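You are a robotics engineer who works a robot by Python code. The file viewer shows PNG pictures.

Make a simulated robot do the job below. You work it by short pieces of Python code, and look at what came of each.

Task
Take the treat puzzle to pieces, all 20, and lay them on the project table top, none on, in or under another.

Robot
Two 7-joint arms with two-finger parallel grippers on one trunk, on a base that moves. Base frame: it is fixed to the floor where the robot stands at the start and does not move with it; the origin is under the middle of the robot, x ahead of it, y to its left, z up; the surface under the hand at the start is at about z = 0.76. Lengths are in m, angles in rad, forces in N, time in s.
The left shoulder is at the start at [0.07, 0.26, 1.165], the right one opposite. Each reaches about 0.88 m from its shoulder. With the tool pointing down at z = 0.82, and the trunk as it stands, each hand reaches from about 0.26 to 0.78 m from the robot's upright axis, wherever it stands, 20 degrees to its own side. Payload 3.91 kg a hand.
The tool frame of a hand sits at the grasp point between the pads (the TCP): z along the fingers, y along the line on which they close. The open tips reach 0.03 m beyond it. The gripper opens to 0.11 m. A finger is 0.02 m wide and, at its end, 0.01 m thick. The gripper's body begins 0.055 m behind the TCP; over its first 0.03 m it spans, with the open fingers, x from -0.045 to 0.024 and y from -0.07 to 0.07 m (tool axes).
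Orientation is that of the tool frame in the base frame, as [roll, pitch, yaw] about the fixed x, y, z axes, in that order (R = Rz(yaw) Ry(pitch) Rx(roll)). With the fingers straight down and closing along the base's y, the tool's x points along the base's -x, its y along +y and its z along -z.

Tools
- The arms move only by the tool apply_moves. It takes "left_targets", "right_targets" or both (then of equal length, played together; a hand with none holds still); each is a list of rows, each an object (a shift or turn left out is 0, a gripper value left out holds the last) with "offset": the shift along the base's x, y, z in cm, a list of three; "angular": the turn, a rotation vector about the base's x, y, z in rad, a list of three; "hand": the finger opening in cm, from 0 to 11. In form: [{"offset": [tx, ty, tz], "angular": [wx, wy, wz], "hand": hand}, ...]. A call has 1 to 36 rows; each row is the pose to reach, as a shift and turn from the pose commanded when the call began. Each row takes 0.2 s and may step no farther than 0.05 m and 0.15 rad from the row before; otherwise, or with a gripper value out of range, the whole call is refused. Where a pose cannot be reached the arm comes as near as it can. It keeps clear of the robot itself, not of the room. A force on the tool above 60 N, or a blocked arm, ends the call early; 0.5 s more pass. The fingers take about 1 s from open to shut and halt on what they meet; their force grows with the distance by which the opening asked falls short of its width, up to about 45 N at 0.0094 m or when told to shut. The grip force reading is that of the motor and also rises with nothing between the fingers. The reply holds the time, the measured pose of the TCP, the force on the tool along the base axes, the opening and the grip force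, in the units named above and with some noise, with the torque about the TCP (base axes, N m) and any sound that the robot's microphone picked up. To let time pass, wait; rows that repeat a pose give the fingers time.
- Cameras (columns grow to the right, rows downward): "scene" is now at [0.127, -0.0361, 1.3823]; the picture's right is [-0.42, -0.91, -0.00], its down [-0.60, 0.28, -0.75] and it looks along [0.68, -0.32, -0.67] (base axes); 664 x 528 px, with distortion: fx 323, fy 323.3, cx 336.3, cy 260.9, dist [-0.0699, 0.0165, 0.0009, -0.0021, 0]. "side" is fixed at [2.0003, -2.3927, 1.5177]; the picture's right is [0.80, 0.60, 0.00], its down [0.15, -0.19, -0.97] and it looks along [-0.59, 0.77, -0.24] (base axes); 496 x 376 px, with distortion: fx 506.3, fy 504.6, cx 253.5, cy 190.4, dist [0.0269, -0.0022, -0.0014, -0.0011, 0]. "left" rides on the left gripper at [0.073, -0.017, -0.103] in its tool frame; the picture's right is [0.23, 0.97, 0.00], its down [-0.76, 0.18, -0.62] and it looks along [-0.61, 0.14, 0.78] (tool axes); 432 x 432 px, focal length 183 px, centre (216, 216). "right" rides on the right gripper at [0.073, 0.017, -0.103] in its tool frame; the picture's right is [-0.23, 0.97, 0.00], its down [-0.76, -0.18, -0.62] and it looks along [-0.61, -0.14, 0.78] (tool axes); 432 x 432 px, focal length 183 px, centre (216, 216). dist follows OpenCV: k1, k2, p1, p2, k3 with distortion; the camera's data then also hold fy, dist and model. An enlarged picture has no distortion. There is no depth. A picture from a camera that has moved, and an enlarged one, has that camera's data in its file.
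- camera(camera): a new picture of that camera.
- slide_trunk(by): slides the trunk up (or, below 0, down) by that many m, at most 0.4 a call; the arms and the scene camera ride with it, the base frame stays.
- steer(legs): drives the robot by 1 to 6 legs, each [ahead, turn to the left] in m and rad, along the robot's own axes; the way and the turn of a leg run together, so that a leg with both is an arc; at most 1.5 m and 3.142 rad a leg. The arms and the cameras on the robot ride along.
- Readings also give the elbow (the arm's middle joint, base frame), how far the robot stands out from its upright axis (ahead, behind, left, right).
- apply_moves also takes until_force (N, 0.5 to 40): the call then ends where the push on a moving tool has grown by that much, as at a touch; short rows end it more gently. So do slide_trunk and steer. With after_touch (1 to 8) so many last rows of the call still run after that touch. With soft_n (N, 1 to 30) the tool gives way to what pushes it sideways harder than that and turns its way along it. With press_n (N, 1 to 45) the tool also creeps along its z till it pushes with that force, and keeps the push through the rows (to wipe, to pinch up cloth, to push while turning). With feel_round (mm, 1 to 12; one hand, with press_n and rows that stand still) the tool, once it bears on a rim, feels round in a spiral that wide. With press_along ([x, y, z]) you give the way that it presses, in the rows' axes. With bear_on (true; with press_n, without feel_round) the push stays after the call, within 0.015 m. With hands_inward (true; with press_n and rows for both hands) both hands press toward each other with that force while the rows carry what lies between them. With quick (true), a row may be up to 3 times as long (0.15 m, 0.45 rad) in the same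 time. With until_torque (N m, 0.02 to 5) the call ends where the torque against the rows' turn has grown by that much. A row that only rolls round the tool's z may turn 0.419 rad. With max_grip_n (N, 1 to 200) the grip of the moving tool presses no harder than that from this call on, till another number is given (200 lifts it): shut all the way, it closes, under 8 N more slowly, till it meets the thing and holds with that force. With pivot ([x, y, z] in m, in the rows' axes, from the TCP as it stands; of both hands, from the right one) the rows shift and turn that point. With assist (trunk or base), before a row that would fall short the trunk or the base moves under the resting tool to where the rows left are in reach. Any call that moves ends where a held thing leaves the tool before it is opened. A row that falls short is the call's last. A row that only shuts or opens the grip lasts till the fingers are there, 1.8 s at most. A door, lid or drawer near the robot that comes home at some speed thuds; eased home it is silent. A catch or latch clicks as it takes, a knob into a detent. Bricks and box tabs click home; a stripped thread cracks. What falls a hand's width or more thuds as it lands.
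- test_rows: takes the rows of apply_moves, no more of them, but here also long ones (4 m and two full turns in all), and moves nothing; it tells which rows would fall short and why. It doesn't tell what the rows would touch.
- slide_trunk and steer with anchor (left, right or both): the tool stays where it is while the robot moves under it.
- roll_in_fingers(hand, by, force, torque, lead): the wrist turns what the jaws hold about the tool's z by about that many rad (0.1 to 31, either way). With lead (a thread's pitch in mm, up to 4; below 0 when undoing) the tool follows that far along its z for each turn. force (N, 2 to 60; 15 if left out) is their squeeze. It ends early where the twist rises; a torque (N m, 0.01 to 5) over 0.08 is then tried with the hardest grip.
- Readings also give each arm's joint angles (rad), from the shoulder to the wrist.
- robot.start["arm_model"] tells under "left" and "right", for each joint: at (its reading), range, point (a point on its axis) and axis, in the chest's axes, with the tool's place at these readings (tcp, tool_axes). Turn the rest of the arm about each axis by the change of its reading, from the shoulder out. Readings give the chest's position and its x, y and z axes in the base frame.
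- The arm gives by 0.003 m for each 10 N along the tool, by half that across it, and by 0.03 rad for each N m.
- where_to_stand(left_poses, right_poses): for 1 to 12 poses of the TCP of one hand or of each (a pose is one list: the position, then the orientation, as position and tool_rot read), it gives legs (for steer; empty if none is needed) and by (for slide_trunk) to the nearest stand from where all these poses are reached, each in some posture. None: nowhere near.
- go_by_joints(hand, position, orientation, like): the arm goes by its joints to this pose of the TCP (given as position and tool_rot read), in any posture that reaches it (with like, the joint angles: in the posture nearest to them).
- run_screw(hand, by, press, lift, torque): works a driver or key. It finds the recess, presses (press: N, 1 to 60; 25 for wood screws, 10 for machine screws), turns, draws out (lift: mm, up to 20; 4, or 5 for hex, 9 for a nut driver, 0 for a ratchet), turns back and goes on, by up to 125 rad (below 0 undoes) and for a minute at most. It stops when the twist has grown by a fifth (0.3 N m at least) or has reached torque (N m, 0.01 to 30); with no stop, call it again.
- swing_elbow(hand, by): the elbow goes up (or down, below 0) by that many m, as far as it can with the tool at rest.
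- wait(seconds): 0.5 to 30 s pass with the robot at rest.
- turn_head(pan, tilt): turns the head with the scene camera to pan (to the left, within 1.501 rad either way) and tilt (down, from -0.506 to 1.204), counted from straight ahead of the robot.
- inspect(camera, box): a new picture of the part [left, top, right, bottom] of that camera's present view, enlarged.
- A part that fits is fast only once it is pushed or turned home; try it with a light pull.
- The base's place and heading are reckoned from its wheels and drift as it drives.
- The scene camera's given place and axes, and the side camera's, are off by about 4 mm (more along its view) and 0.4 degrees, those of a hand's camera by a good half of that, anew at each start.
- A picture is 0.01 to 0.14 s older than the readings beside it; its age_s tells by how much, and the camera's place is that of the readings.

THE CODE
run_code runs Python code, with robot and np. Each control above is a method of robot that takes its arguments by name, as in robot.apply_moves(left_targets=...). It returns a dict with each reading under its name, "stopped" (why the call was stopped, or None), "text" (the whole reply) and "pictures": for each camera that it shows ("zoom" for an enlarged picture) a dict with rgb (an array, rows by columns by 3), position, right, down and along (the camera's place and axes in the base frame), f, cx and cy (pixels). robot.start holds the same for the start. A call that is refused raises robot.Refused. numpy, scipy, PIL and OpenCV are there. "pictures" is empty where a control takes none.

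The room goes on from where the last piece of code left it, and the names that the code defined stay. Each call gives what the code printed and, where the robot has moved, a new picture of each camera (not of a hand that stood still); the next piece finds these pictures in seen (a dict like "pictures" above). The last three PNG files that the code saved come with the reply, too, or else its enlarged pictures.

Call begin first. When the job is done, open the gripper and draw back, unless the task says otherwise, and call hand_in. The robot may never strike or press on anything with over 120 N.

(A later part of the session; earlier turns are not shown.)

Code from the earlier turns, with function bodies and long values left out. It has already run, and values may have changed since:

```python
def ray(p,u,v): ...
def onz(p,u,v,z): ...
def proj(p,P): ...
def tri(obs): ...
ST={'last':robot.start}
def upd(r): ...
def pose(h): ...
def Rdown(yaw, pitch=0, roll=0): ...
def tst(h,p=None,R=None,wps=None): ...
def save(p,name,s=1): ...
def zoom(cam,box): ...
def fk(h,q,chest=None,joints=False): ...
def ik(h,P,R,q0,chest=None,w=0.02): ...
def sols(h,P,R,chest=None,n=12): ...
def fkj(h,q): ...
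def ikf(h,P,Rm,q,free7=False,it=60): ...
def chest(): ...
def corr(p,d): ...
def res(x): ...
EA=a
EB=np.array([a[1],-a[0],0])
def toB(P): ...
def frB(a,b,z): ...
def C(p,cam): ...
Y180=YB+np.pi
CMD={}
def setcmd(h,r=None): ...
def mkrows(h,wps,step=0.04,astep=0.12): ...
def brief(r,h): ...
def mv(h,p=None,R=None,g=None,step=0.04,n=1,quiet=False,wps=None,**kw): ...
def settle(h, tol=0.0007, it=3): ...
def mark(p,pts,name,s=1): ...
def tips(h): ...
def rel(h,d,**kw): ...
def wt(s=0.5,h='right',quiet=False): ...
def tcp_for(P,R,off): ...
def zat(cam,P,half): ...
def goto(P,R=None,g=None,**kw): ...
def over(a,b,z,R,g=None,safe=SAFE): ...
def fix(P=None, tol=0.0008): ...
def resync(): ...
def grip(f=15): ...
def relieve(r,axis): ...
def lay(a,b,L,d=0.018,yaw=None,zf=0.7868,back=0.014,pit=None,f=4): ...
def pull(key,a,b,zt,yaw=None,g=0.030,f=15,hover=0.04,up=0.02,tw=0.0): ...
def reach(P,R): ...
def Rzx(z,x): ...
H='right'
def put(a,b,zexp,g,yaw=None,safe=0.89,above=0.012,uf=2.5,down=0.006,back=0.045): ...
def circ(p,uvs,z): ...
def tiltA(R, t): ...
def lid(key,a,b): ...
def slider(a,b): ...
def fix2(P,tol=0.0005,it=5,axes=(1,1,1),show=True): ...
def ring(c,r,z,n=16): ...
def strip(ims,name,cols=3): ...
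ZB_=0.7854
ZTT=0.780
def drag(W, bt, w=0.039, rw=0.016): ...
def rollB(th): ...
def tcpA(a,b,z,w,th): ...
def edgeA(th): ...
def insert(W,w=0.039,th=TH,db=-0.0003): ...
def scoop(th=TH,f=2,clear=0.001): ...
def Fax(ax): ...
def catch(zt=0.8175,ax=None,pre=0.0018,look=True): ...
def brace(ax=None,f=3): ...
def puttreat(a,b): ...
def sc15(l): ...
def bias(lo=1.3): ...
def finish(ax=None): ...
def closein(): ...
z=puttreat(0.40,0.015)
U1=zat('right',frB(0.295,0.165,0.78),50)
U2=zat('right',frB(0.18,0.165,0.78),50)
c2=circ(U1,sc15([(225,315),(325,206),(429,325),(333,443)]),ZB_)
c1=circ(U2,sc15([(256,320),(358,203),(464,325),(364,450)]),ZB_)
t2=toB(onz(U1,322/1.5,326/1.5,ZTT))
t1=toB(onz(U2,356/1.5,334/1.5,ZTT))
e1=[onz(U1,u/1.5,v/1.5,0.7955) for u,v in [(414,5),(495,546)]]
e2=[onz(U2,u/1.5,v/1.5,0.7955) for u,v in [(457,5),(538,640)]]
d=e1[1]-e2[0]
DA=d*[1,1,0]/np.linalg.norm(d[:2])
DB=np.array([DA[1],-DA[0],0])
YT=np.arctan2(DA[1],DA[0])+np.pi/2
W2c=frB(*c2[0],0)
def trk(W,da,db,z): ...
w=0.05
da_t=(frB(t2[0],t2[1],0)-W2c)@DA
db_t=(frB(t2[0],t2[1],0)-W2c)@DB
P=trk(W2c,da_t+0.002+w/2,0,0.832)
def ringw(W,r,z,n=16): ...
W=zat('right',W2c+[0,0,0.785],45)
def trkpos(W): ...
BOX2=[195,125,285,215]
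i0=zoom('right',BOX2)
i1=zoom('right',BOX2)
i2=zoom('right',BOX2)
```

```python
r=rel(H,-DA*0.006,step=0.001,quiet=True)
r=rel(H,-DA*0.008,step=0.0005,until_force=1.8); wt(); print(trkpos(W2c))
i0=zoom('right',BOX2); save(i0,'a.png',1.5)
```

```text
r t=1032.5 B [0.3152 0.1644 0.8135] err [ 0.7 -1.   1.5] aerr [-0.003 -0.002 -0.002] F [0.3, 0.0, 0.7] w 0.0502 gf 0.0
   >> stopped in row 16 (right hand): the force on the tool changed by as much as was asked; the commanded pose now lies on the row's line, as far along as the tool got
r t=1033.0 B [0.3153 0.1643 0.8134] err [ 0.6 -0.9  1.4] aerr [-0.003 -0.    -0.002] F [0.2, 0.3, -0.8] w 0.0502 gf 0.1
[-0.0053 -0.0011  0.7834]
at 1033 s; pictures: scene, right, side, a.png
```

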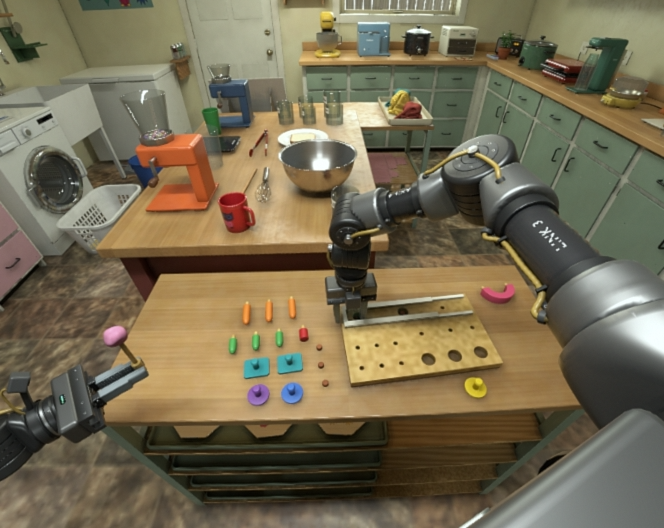

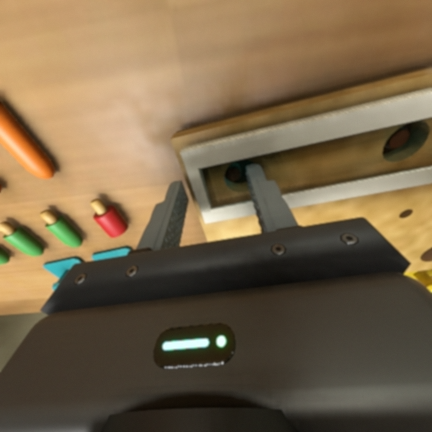

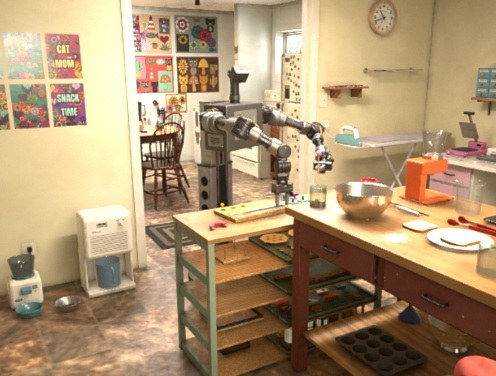

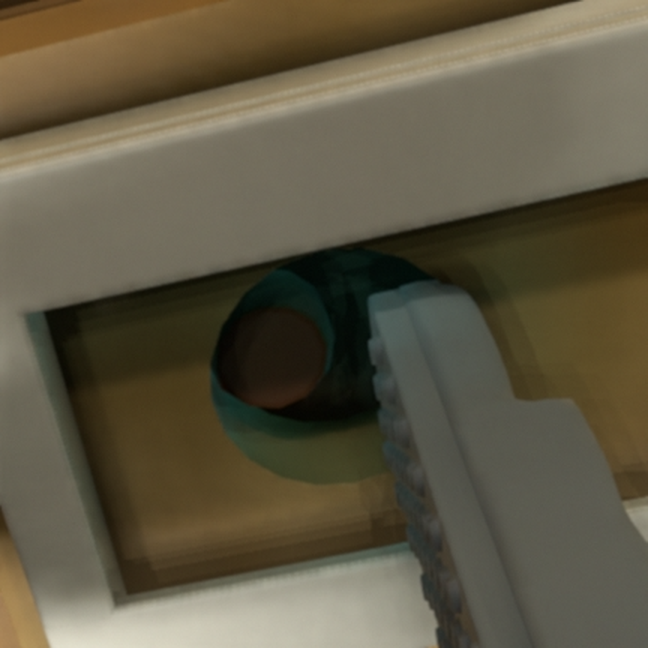

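```python
P=trk(W2c,-0.0018+0.025,-0.0002,0.8130); mv(H,P,n=3,quiet=True); fix2(P,it=3,tol=0.0006,axes=(1,1,0)); print(trkpos(W2c))
r=rel(H,[0,0,-0.015],step=0.0007,until_force=2.5,quiet=True); wt(); print(trkpos(W2c))
i0=zoom('right',BOX2); save(i0,'a.png',1.5)
```

```text
r t=1035.3 B [0.3188 0.1648 0.8147] err [-1.   0.5  1.7] aerr [-0.003 -0.    -0.002] F [-0.1, 0.0, 0.2] w 0.0502 gf 0.0
[-0.0019 -0.0008  0.7847]
r t=1040.4 B [0.3193 0.1658 0.7999] err [0.1 0.8 0. ] aerr [-0.003 -0.    -0.002] F [-0.9, -0.2, 0.3] w 0.0502 gf 0.4
   >> stopped in row 22 (right hand): the force on the tool changed by as much as was asked; the commanded pose now lies on the row's line, as far along as the tool got
r t=1041.0 B [0.3193 0.1658 0.7999] err [0.1 0.8 0. ] aerr [-0.003 -0.    -0.002] F [0.3, -0.5, 0.3] w 0.0502 gf 0.1
[-0.0012  0.0002  0.7699]
at 1041 s; pictures: scene, right, side, a.png
```

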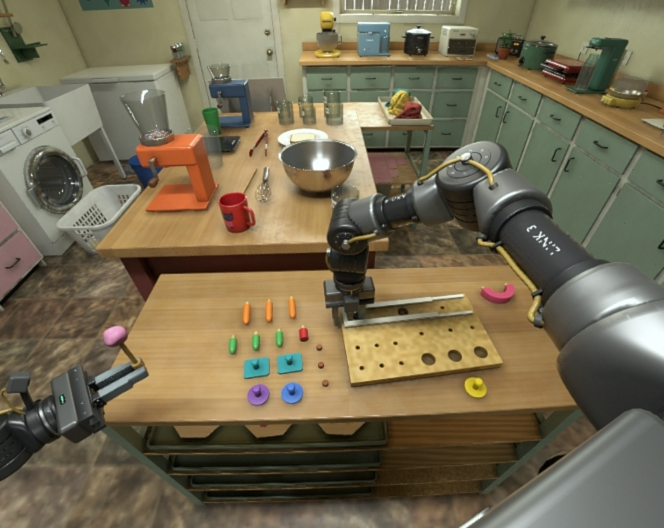

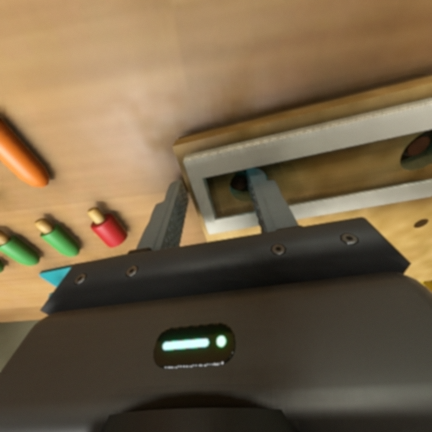

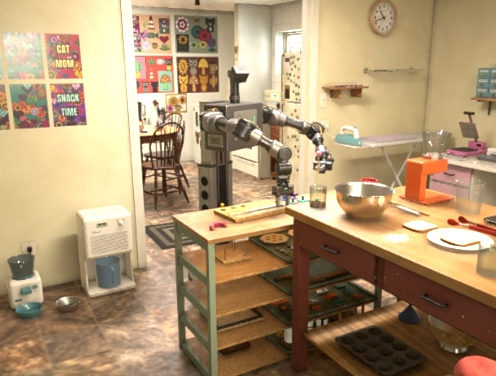

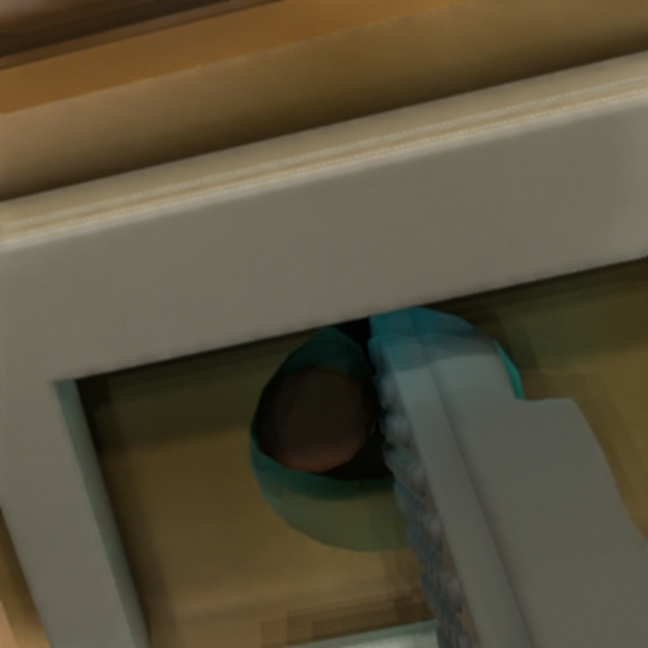

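```python
def bias(lo=1.3,ax=None):
    ax=EB if ax is None else ax
    for i in range(5):
        if Fax(ax)>=lo: break
        rel(H,-ax*0.0008,n=4)
BOX2=[190,135,280,225]
mv(H,g=0.0,n=3,max_grip_n=3); mv(H,g=0.0,n=4,max_grip_n=5)
bias(1.3,-DA)
i0=zoom('right',BOX2)
r=rel(H,[0,0,0.010],step=0.005); wt()
i1=zoom('right',BOX2); strip([i0,i1],'a.png',2)
```

```text
r t=1046.5 B [0.3161 0.1665 0.7992] err [-0.1 -2.5 -0.7] aerr [-0.007 -0.001 -0.006] F [-3.3, -4.1, -0.2] w 0.0438 gf 2.5
r t=1048.0 B [0.3162 0.1668 0.7994] err [ 0.2 -2.5 -0.5] aerr [-0.005  0.    -0.006] F [-2.1, -3.5, 1.0] w 0.0435 gf 5.2
r t=1050.1 B [0.3166 0.1679 0.8069] err [ 1.4 -2.4 -3. ] aerr [-0.002  0.002 -0.005] F [-1.3, -4.6, -3.4] w 0.0446 gf 5.1
r t=1051.0 B [0.3166 0.1679 0.807 ] err [ 1.4 -2.4 -2.9] aerr [-0.002  0.002 -0.005] F [-2.4, -4.3, -2.8] w 0.0446 gf 5.9
at 1052 s; pictures: scene, right, left, side, a.png
```

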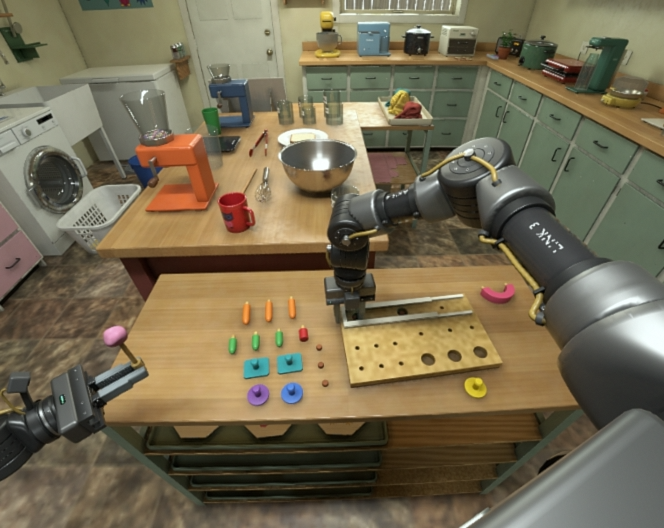

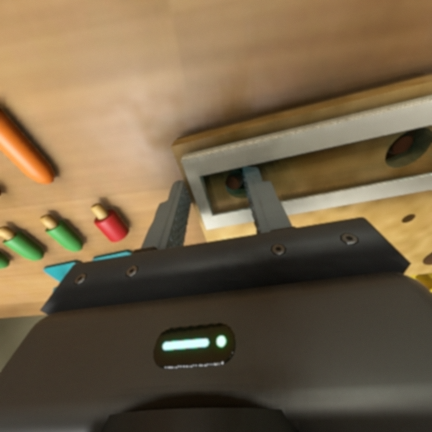

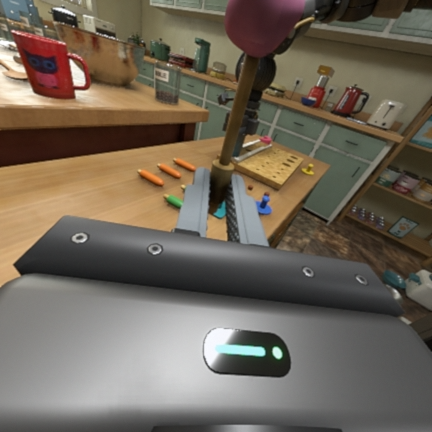

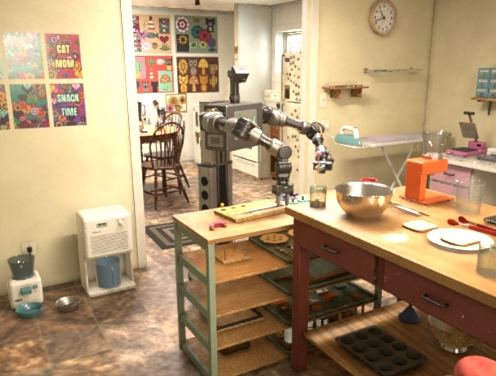

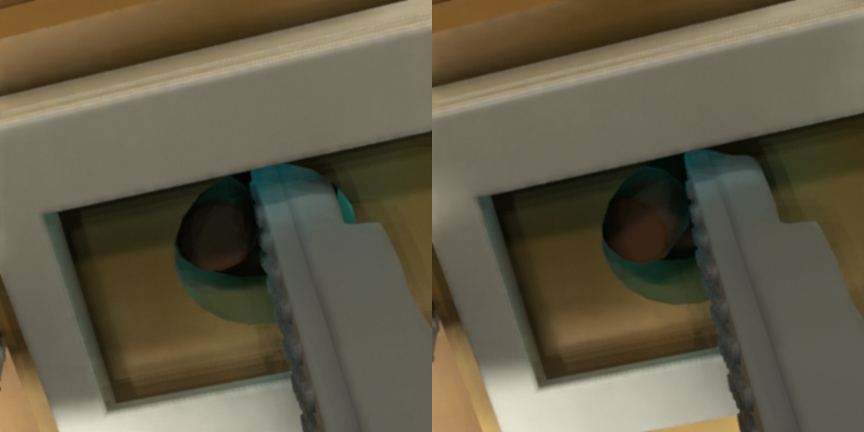

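```python
ims=[]
for i in range(5):
    r=rel(H,[0,0,0.002],step=0.002); ims.append(zoom('right',BOX2))
    if r['right_grip_width']<0.0415: break
strip(ims,'a.png',3)
```

```text
r t=1054.6 B [0.3175 0.1677 0.8108] err [ 1.4 -1.5 -1.1] aerr [-0.002  0.002 -0.005] F [-1.2, -1.4, -2.1] w 0.0445 gf 5.9
r t=1056.3 B [0.3176 0.167  0.8138] err [ 0.8 -1.2 -0.1] aerr [-0.001  0.    -0.005] F [-0.8, -2.8, 1.5] w 0.0449 gf 5.0
r t=1058.7 B [0.3193 0.1654 0.8169] err [-0.3  0.9  1. ] aerr [ 0.    -0.001 -0.004] F [-0.4, 0.1, -0.7] w 0.0321 gf 0.0
at 1060 s; pictures: scene, right, left, side, a.png
```

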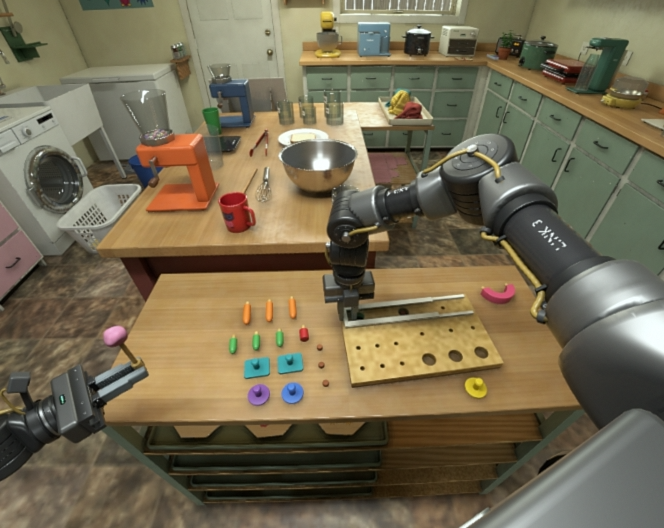

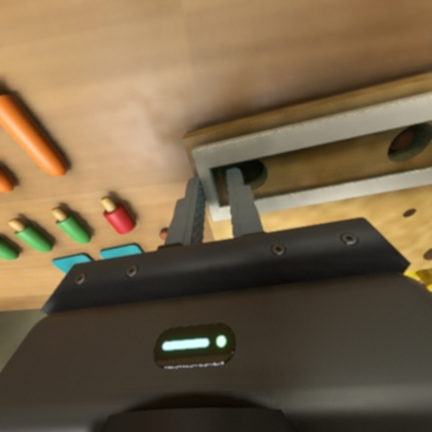

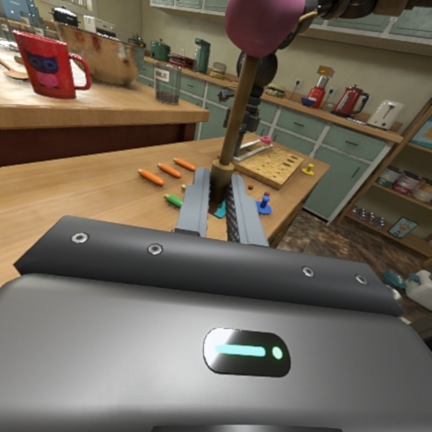

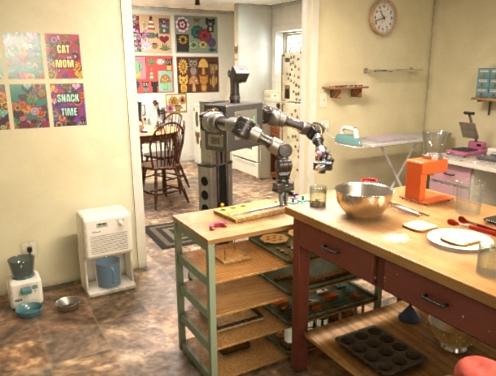

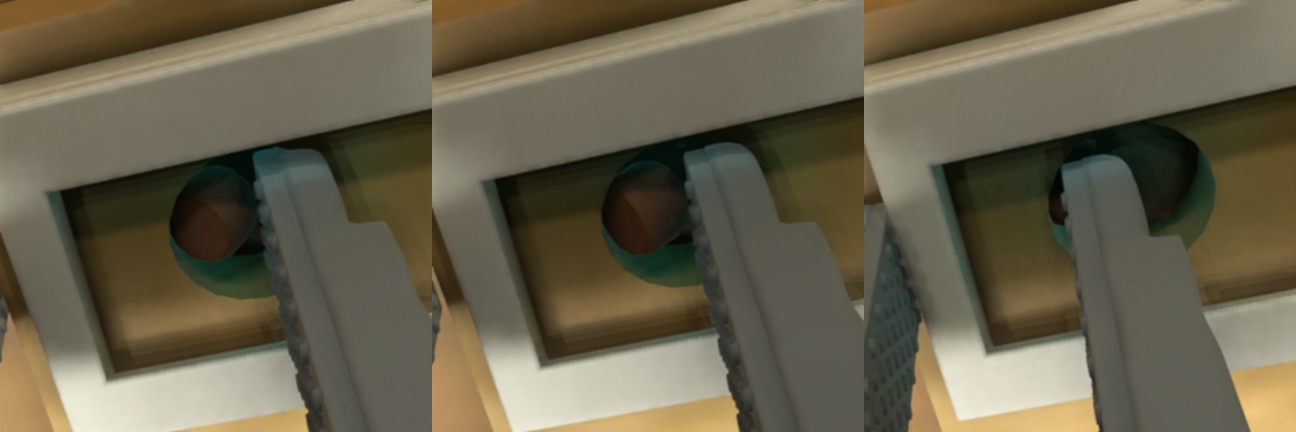

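```python
brief(wt(quiet=True),H)
mv(H,g=0.05,n=3,quiet=True)
rel(H,[0,0,0.03],step=0.008,quiet=True)
mv(H,frB(0.305,0.125,0.86),quiet=True); wt()
U1=zat('right',frB(0.29,0.165,0.78),50); save(U1,'b.png',1.5)
```

```text
r t=1062.2 B [0.3228 0.167  0.8157] err [ 2.2  3.8 -0.2] aerr [ 0.005 -0.003 -0.002] F [2.7, 6.8, -0.5] w 0.0148 gf 4.0
r t=1067.4 B [0.3053 0.1251 0.8595] err [ 0.1  0.3 -0.5] aerr [ 0.002  0.    -0.002] F [0.3, 0.1, -0.8] w 0.05 gf 0.0
at 1067 s; pictures: scene, right, left, side, b.png
```

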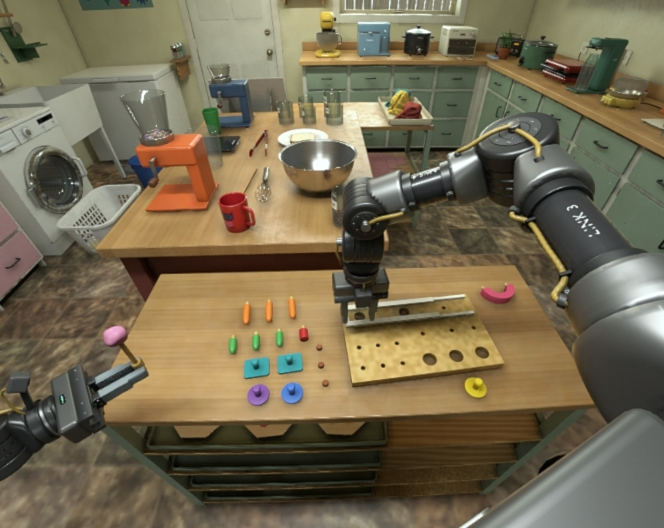

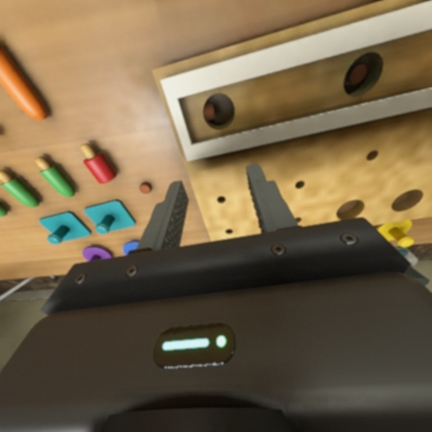

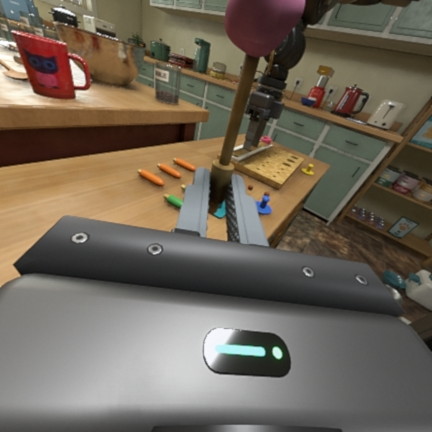

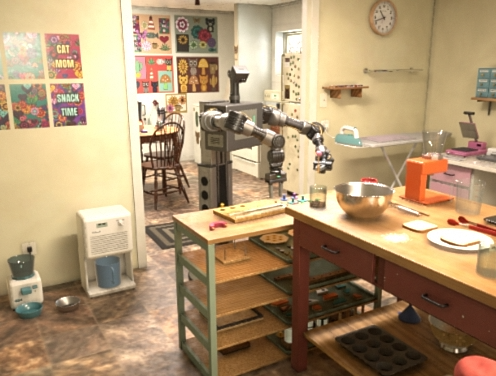

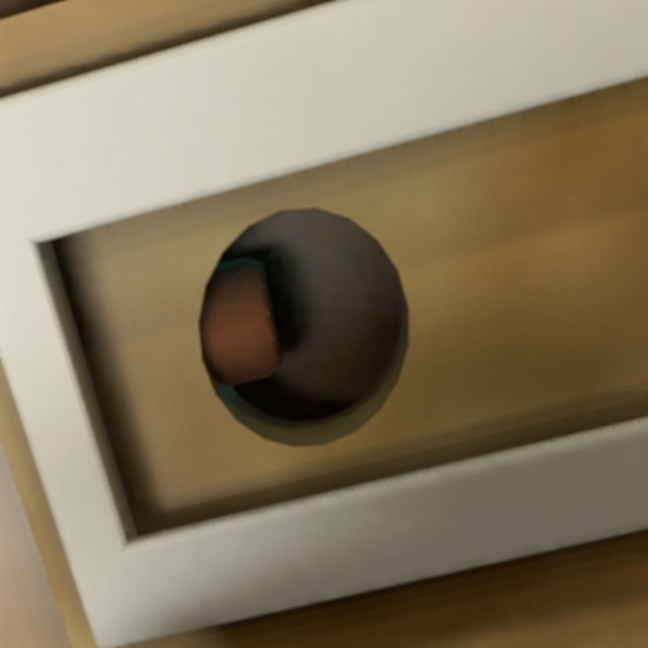

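```python
c2=circ(U1,sc15([(198,325),(303,207),(410,322),(305,447)]),ZB_); print(c2)
e1=[onz(U1,u/1.5,v/1.5,0.7955) for u,v in [(647,418),(127,545)]]; d=e1[1]-e1[0]; print(np.degrees(np.arctan2(d@EB,d@EA)))
W2c=frB(*c2[0],0)
w=0.048
P=trk(W2c,0.0020+w/2,0,0.83); mv(H,P+[0,0,0.02],g=w,quiet=True); mv(H,P,step=0.01,quiet=True)
P[2]=0.8195; mv(H,P,step=0.004,quiet=True); fix2(P,it=3,tol=0.0006); print(trkpos(W2c))
i0=zoom('right',BOX2)
r=rel(H,[0,0,-0.0215],step=0.0007,until_force=2.5,quiet=True); wt(); print(trkpos(W2c))
i1=zoom('right',BOX2); strip([i0,i1],'a.png',2)
assert trkpos(W2c)[2]<0.7715
mv(H,g=0.0,n=3,max_grip_n=3); mv(H,g=0.0,n=4,max_grip_n=5)
bias(1.3,-DA)
i0=zoom('right',BOX2)
r=rel(H,[0,0,0.010],step=0.005); wt()
i1=zoom('right',BOX2); strip([i0,i1],'b.png',2)
```

```text
(array([0.2923, 0.1656]), np.float64(0.028133049294176066))
2.3080038178387916
r t=1074.5 B [0.3187 0.1666 0.8199] err [0.9 0.5 0.6] aerr [-0.003 -0.004 -0.003] F [1.1, -0.1, 0.2] w 0.047 gf 0.2
[ 0.0029 -0.0001  0.7899]
r t=1077.6 B [0.3186 0.1665 0.8132] err [0.8 0.4 0. ] aerr [-0.005 -0.004 -0.003] F [-0.3, 0.0, 1.0] w 0.047 gf 0.6
   >> stopped in row 13 (right hand): the force on the tool changed by as much as was asked; the commanded pose now lies on the row's line, as far along as the tool got
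r t=1078.2 B [0.3186 0.1665 0.8132] err [0.8 0.4 0. ] aerr [-0.003 -0.004 -0.003] F [-0.1, -0.3, 0.7] w 0.047 gf 0.4
[ 0.0028 -0.0002  0.7832]
Traceback (most recent call last):
  File "code94", line 11, in <module>
    assert trkpos(W2c)[2]<0.7715
           ^^^^^^^^^^^^^^^^^^^^^
AssertionError
at 1078 s; pictures: scene, right, side, a.png
```

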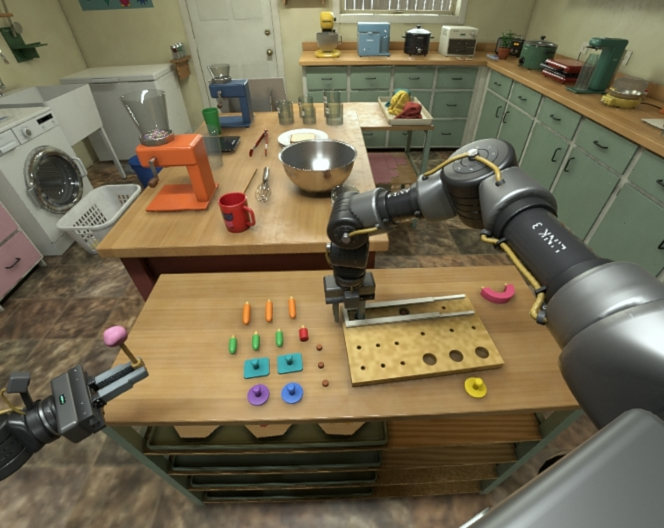

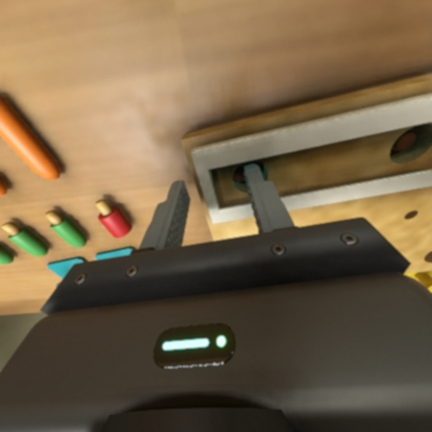

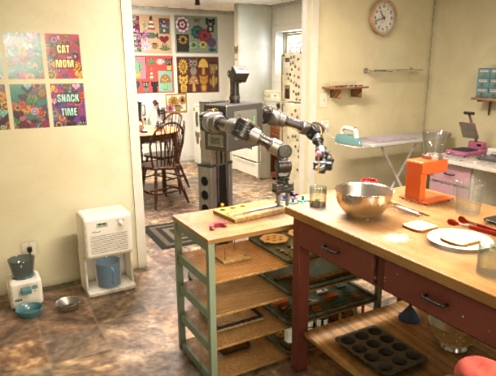

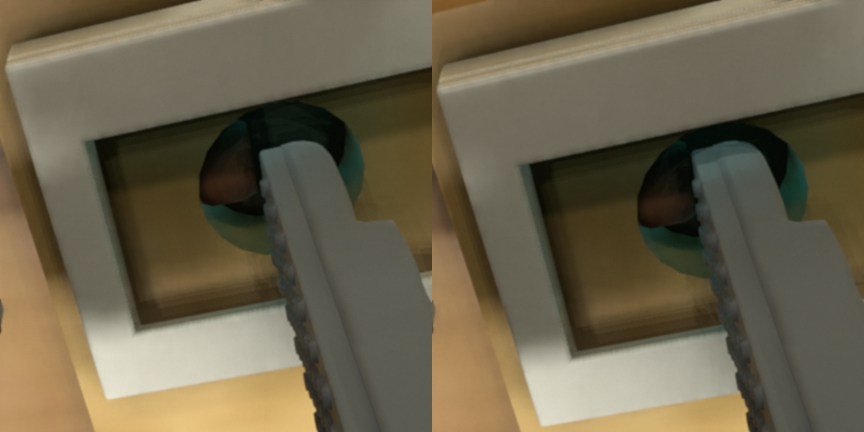

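```python
rel(H,[0,0,0.002]-DA*0.0007,n=2,quiet=True); mv(H,g=0.0515,n=4,quiet=True); wt(); print(trkpos(W2c))
r=rel(H,[0,0,-0.018],step=0.0007,until_force=2.5,quiet=True); wt(); print(trkpos(W2c))
i1=zoom('right',BOX2); save(i1,'a.png')
assert trkpos(W2c)[2]<0.7715
mv(H,g=0.0,n=3,max_grip_n=3); mv(H,g=0.0,n=4,max_grip_n=5)
bias(1.3,-DA)
i0=zoom('right',BOX2)
r=rel(H,[0,0,0.010],step=0.005); wt()
i1=zoom('right',BOX2); strip([i0,i1],'b.png',2)
```

```text
r t=1080.5 B [0.318  0.1672 0.8147] err [ 1.5  0.2 -0.5] aerr [-0.002 -0.006  0.001] F [0.0, 0.0, 0.4] w 0.051 gf 0.1
[0.0002 0.0005 0.7847]
r t=1085.9 B [0.3195 0.1673 0.8002] err [2.  1.7 0. ] aerr [-0.002 -0.006  0.001] F [0.3, -0.2, 0.1] w 0.051 gf 0.1
   >> stopped in row 24 (right hand): the force on the tool changed by as much as was asked; the commanded pose now lies on the row's line, as far along as the tool got
r t=1086.4 B [0.3195 0.1673 0.8002] err [2.  1.7 0. ] aerr [-0.002 -0.006  0.001] F [-0.9, 0.0, 0.5] w 0.051 gf 0.0
[0.0017 0.0005 0.7702]
r t=1092.0 B [0.3167 0.1678 0.8   ] err [ 1.7 -1.2 -0.2] aerr [-0.002 -0.004 -0.004] F [-1.1, -5.0, 1.6] w 0.0394 gf 4.7
r t=1093.3 B [0.3167 0.1678 0.8   ] err [ 1.7 -1.2 -0.2] aerr [-0.002 -0.004 -0.004] F [-1.8, -4.3, 1.3] w 0.0394 gf 4.7
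r t=1095.1 B [0.3168 0.1654 0.8078] err [-0.6 -0.4 -2.4] aerr [-0.005  0.002 -0.005] F [-2.0, -0.4, -3.8] w 0.0393 gf 5.5
r t=1096.0 B [0.317  0.1657 0.809 ] err [-0.2 -0.3 -1.2] aerr [-0.001  0.003 -0.002] F [-2.6, -1.0, -3.7] w 0.0393 gf 5.6
at 1097 s; pictures: scene, right, left, side, a.png, b.png
```

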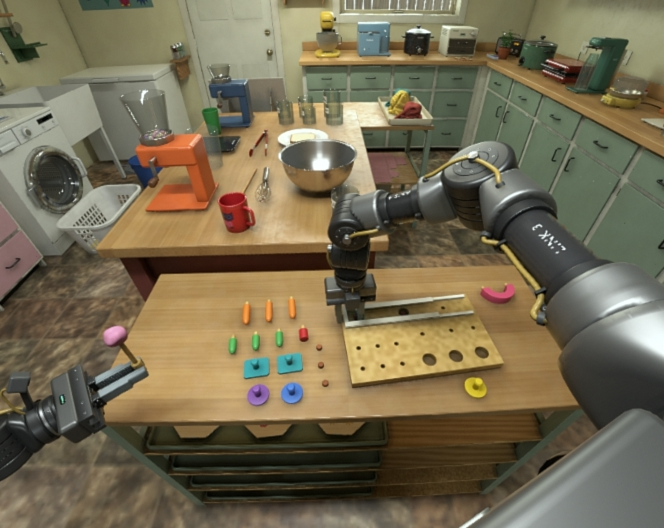

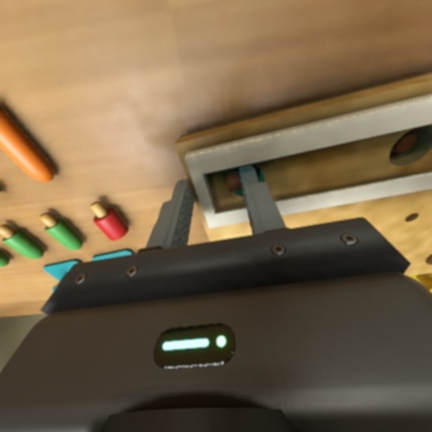

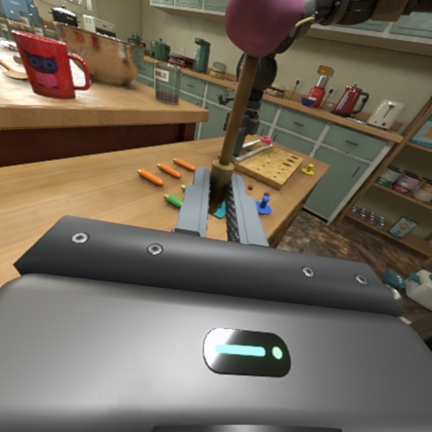

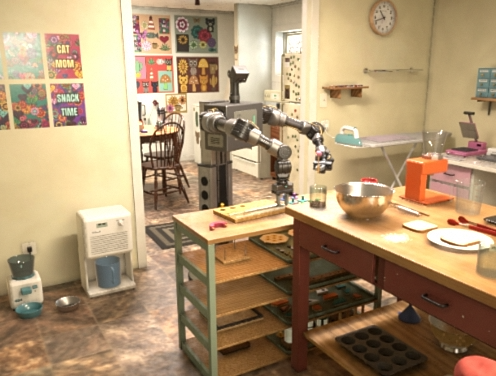

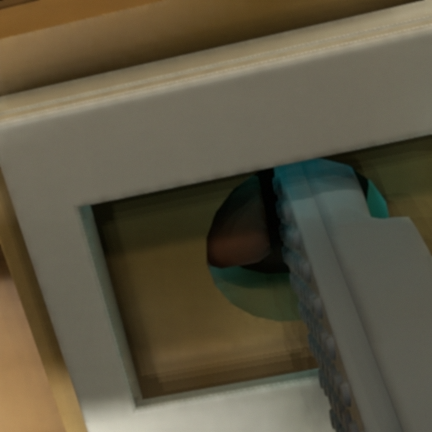

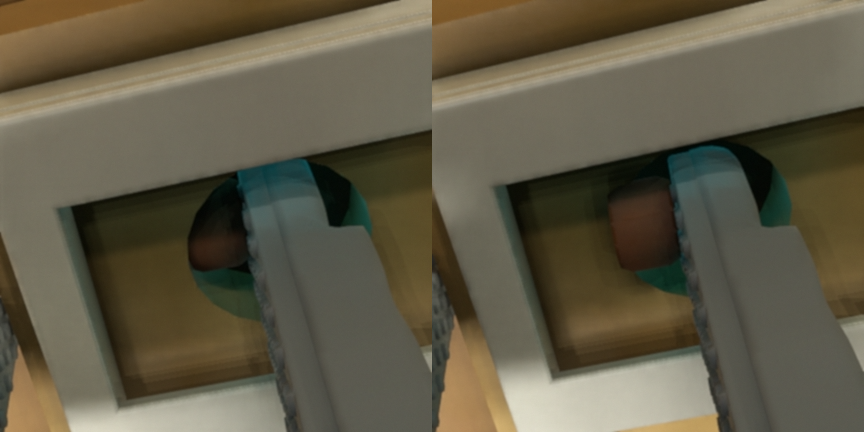

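```python
bias(2.5,-DA)
r=rel(H,[0,0,0.8178-CMD[H][0][2]],step=0.04); wt(0.5)
i2=zoom('right',BOX2); save(i2,'a.png',1.3)
```

```text
r t=1099.9 B [0.3171 0.1659 0.8095] err [-0.2 -1.  -0.7] aerr [-0.001  0.001 -0.002] F [-2.3, -2.6, -1.9] w 0.0395 gf 5.5
r t=1101.0 B [0.3182 0.1662 0.8186] err [ 0.4 -0.   0.8] aerr [-0.003 -0.005 -0.004] F [-0.9, -2.9, 2.3] w 0.0385 gf 1.6
r t=1101.9 B [0.3179 0.1664 0.8182] err [ 0.5 -0.3  0.4] aerr [-0.005 -0.003 -0.004] F [-1.2, -2.5, 2.1] w 0.0385 gf 1.6
at 1103 s; pictures: scene, right, side, a.png
```

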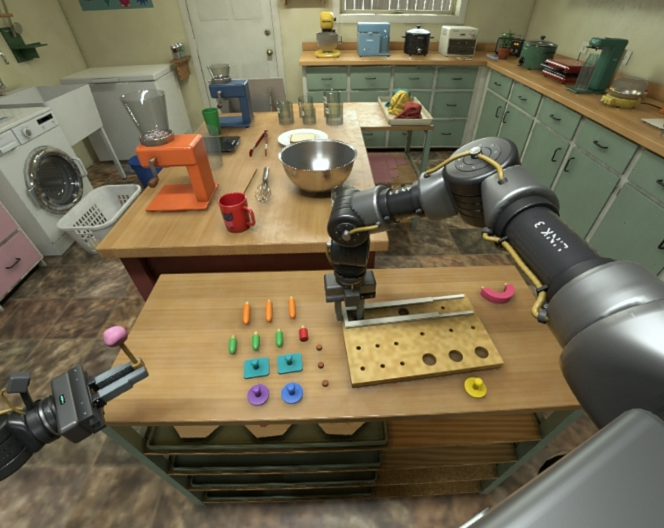

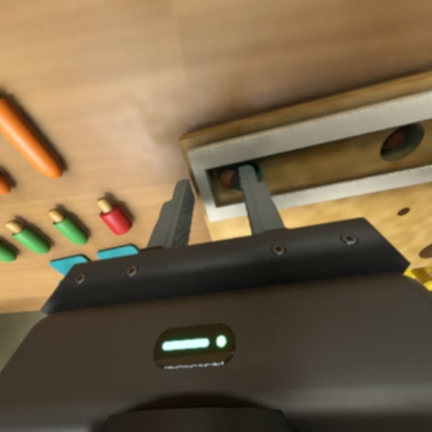

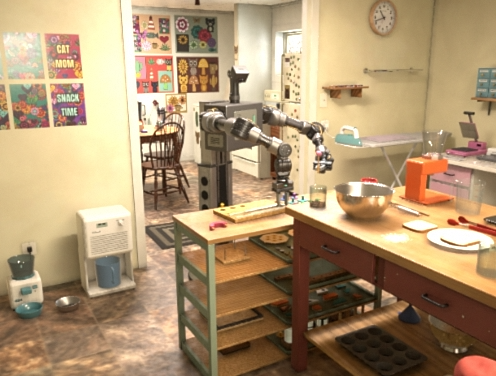

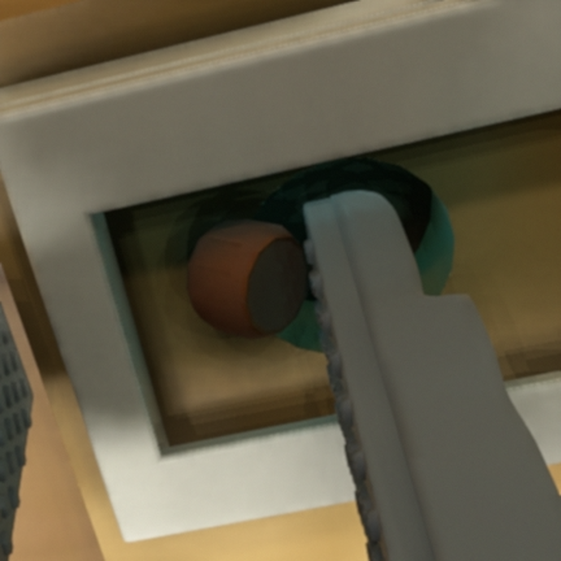

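```python
ims=[]
for i in range(2):
    w=ST['last']['right_grip_width']
    r=mv(H,g=w-0.0040,n=3,max_grip_n=7); ims.append(zoom('right',BOX2))
strip(ims,'a.png',2)
```

```text
r t=1105.8 B [0.3188 0.1671 0.8176] err [ 1.4  0.3 -0.2] aerr [ 0.002  0.    -0.006] F [0.2, -0.5, 0.2] w 0.0339 gf 0.0
r t=1106.6 B [0.3188 0.1667 0.8173] err [ 1.   0.4 -0.5] aerr [ 0.002  0.    -0.006] F [-0.4, 0.8, 0.7] w 0.0317 gf 0.0
at 1107 s; pictures: scene, right, side, a.png
```

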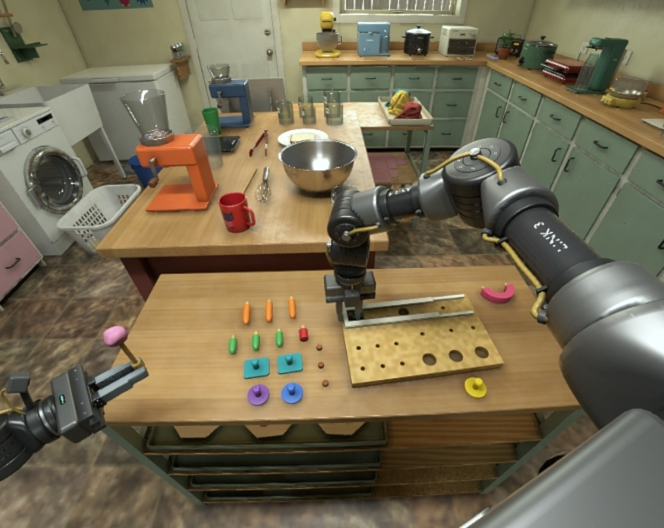

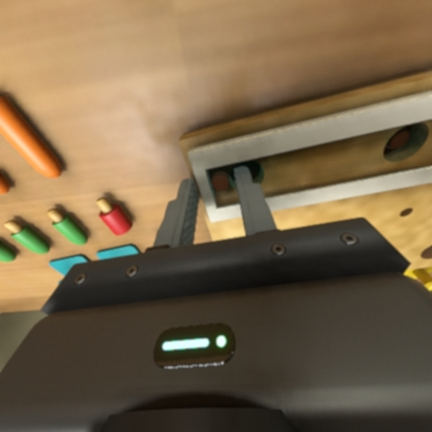

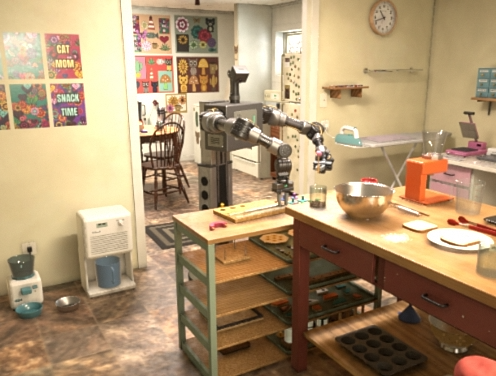

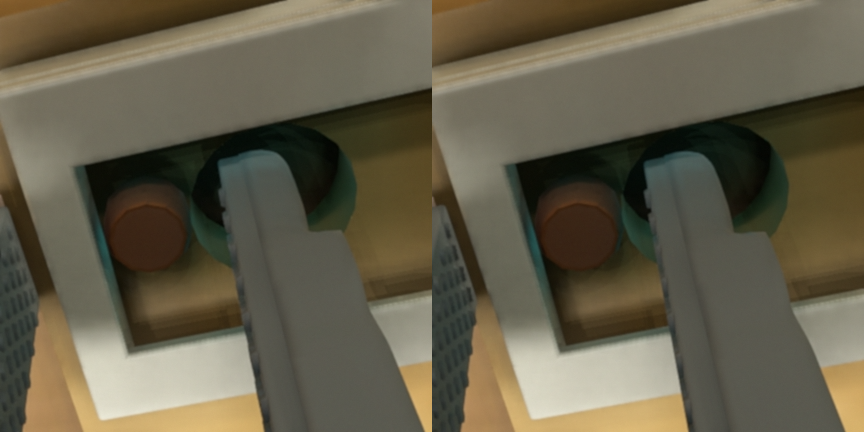

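```python
mv(H,g=0.04,n=3,quiet=True)
rel(H,[0,0,0.03],step=0.008,quiet=True)
YT90=YT-np.pi/2
P=trk(W2c,0.021,0,0.845); mv(H,P,Rdown(YT90),g=0.0175,quiet=True)
P[2]=0.832; mv(H,P,step=0.004,quiet=True); fix2(P,it=3,tol=0.0006)
V=C(zoom('right',[175,130,255,210]),'right'); mark(V,tips(H)+[pose(H)[0]+pose(H)[1].apply([0.01,0,0.03])],'a.png',1.8)
V2_=zat('scene',P-[0,0,0.04],40); save(V2_,'b.png')
```

```text
r t=1117.4 B [0.3125 0.1662 0.8323] err [ 0.9 -0.4 -0.6] aerr [-0.002  0.003 -0.003] F [1.1, 0.1, -0.4] w 0.0169 gf 0.0
at 1117 s; pictures: scene, right, side, a.png, b.png
```

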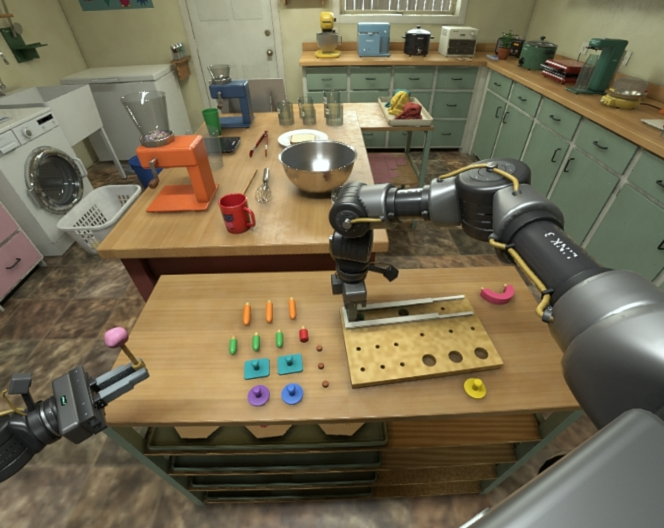

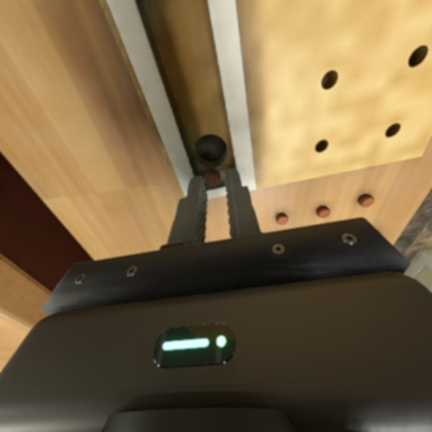

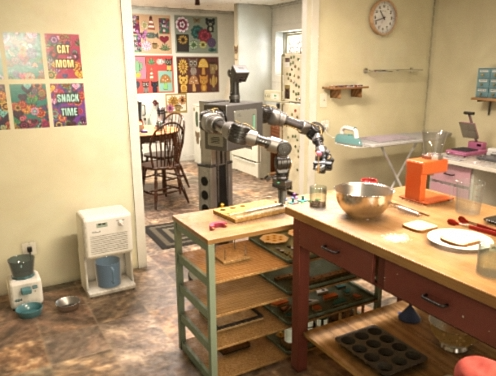

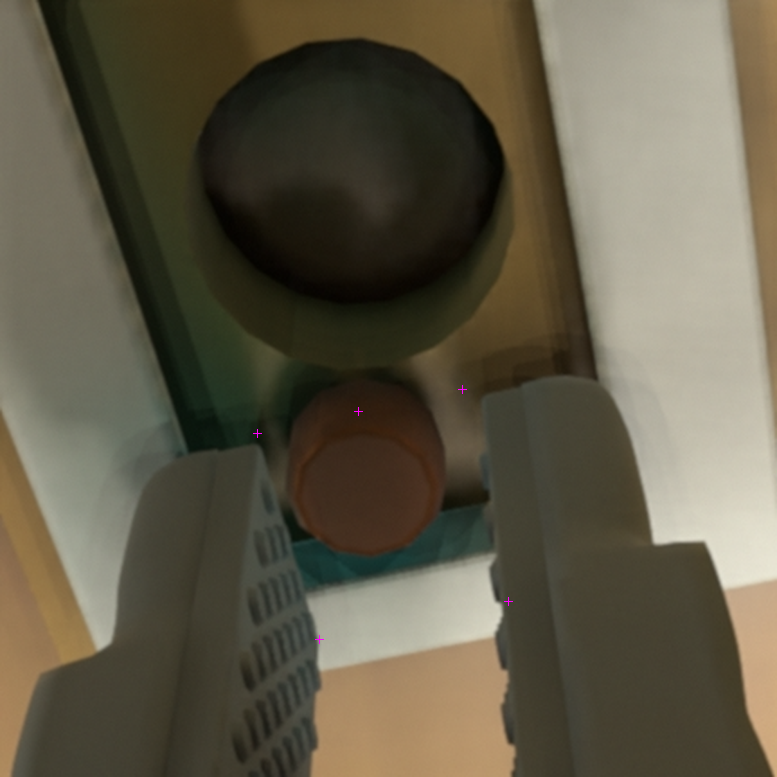

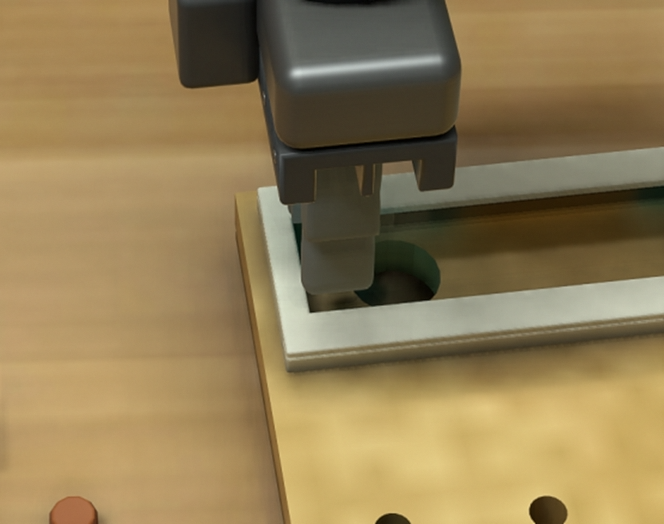

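```python
def tc(u,v,z):
    d=onz(V,u/1.8,v/1.8,z)-W2c; return np.array([d@DA,d@DB])
zt=pose(H)[0][2]-0.03
print('tips',tc(258,445,zt),tc(484,397,zt),'far corner',tc(316,690,zt),'outer',tc(165,462,zt+0.001),tc(600,382,zt+0.001))
print('lips',tc(187,450,0.7955),tc(40,10,0.7955),tc(597,378,0.7955),tc(532,5,0.7955))
print('treat',tc(367,492,0.795),'end rail',tc(400,572,0.7955),'well',tc(350,203,ZB_))
d=pose(H)[0]-W2c; print('tcp',d@DA,d@DB)
```

```text
tips [0.0111 0.0083] [ 0.0112 -0.0104] far corner [0.0352 0.0097] outer [0.0103 0.0158] [ 0.0116 -0.0196]
lips [0.0132 0.0156] [-0.0228  0.0156] [ 0.0148 -0.0196] [-0.0149 -0.0195]
treat [0.0209 0.0016] end rail [0.029  0.0005] well [-0.0006 -0.0021]
tcp 0.020170970121431896 -0.00025114994904782935
at 1117 s; pictures: none, as the robot has not moved
```

```python
P=trk(W2c,0.0165,0.0020,0.831); mv(H,P,g=0.003,n=4,quiet=True); fix2(P,it=3,tol=0.0006)
r=rel(H,[0,0,-0.009],step=0.0005,until_force=2.0,quiet=True); wt()
rel(H,[0,0,-0.0007],n=2); p0=pose(H)[0]
r=rel(H,-DB*0.0038,step=0.0007); print((pose(H)[0]-p0)@DB,(pose(H)[0]-p0)@DA)
rel(H,[0,0,0.007],step=0.002,quiet=True)
P=trk(W2c,0.0165,-0.001,0.831); mv(H,P,g=0.0175,n=4,quiet=True); fix2(P,it=3,tol=0.0006)
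V=C(zoom('right',[175,130,255,210]),'right'); save(V,'a.png',1.8)
```

```text
r t=1122.2 B [0.3083 0.1678 0.8326] err [ 1.3 -0.3  0.7] aerr [-0.003  0.004 -0.006] F [0.0, -0.1, -0.4] w 0.0033 gf 0.0
r t=1126.1 B [0.3087 0.1675 0.8252] err [1.1 0.2 0. ] aerr [-0.003  0.004 -0.006] F [-1.8, -0.6, 1.2] w 0.0033 gf 0.1
   >> stopped in row 17 (right hand): the force on the tool changed by as much as was asked; the commanded pose now lies on the row's line, as far along as the tool got
r t=1126.6 B [0.3087 0.1675 0.8252] err [1.1 0.2 0. ] aerr [-0.003  0.004 -0.006] F [-0.3, -0.7, 0.0] w 0.0033 gf 0.1
r t=1127.0 B [0.3087 0.1676 0.8252] err [1.2 0.2 0.7] aerr [-0.003  0.004 -0.006] F [-0.8, 0.9, 1.1] w 0.0033 gf 0.1
r t=1128.3 B [0.3092 0.166  0.8243] err [ 3.4 -0.  -0.2] aerr [-0.003  0.004 -0.006] F [0.1, -0.2, 0.4] w 0.0033 gf 0.2
-0.0016072386962618457 0.0004321848831677639
r t=1133.4 B [0.3092 0.1652 0.8307] err [ 0.9  0.2 -1.5] aerr [-0.002  0.003 -0.006] F [-0.2, 0.2, 0.1] w 0.0172 gf 0.0
at 1133 s; pictures: scene, right, side, a.png
```

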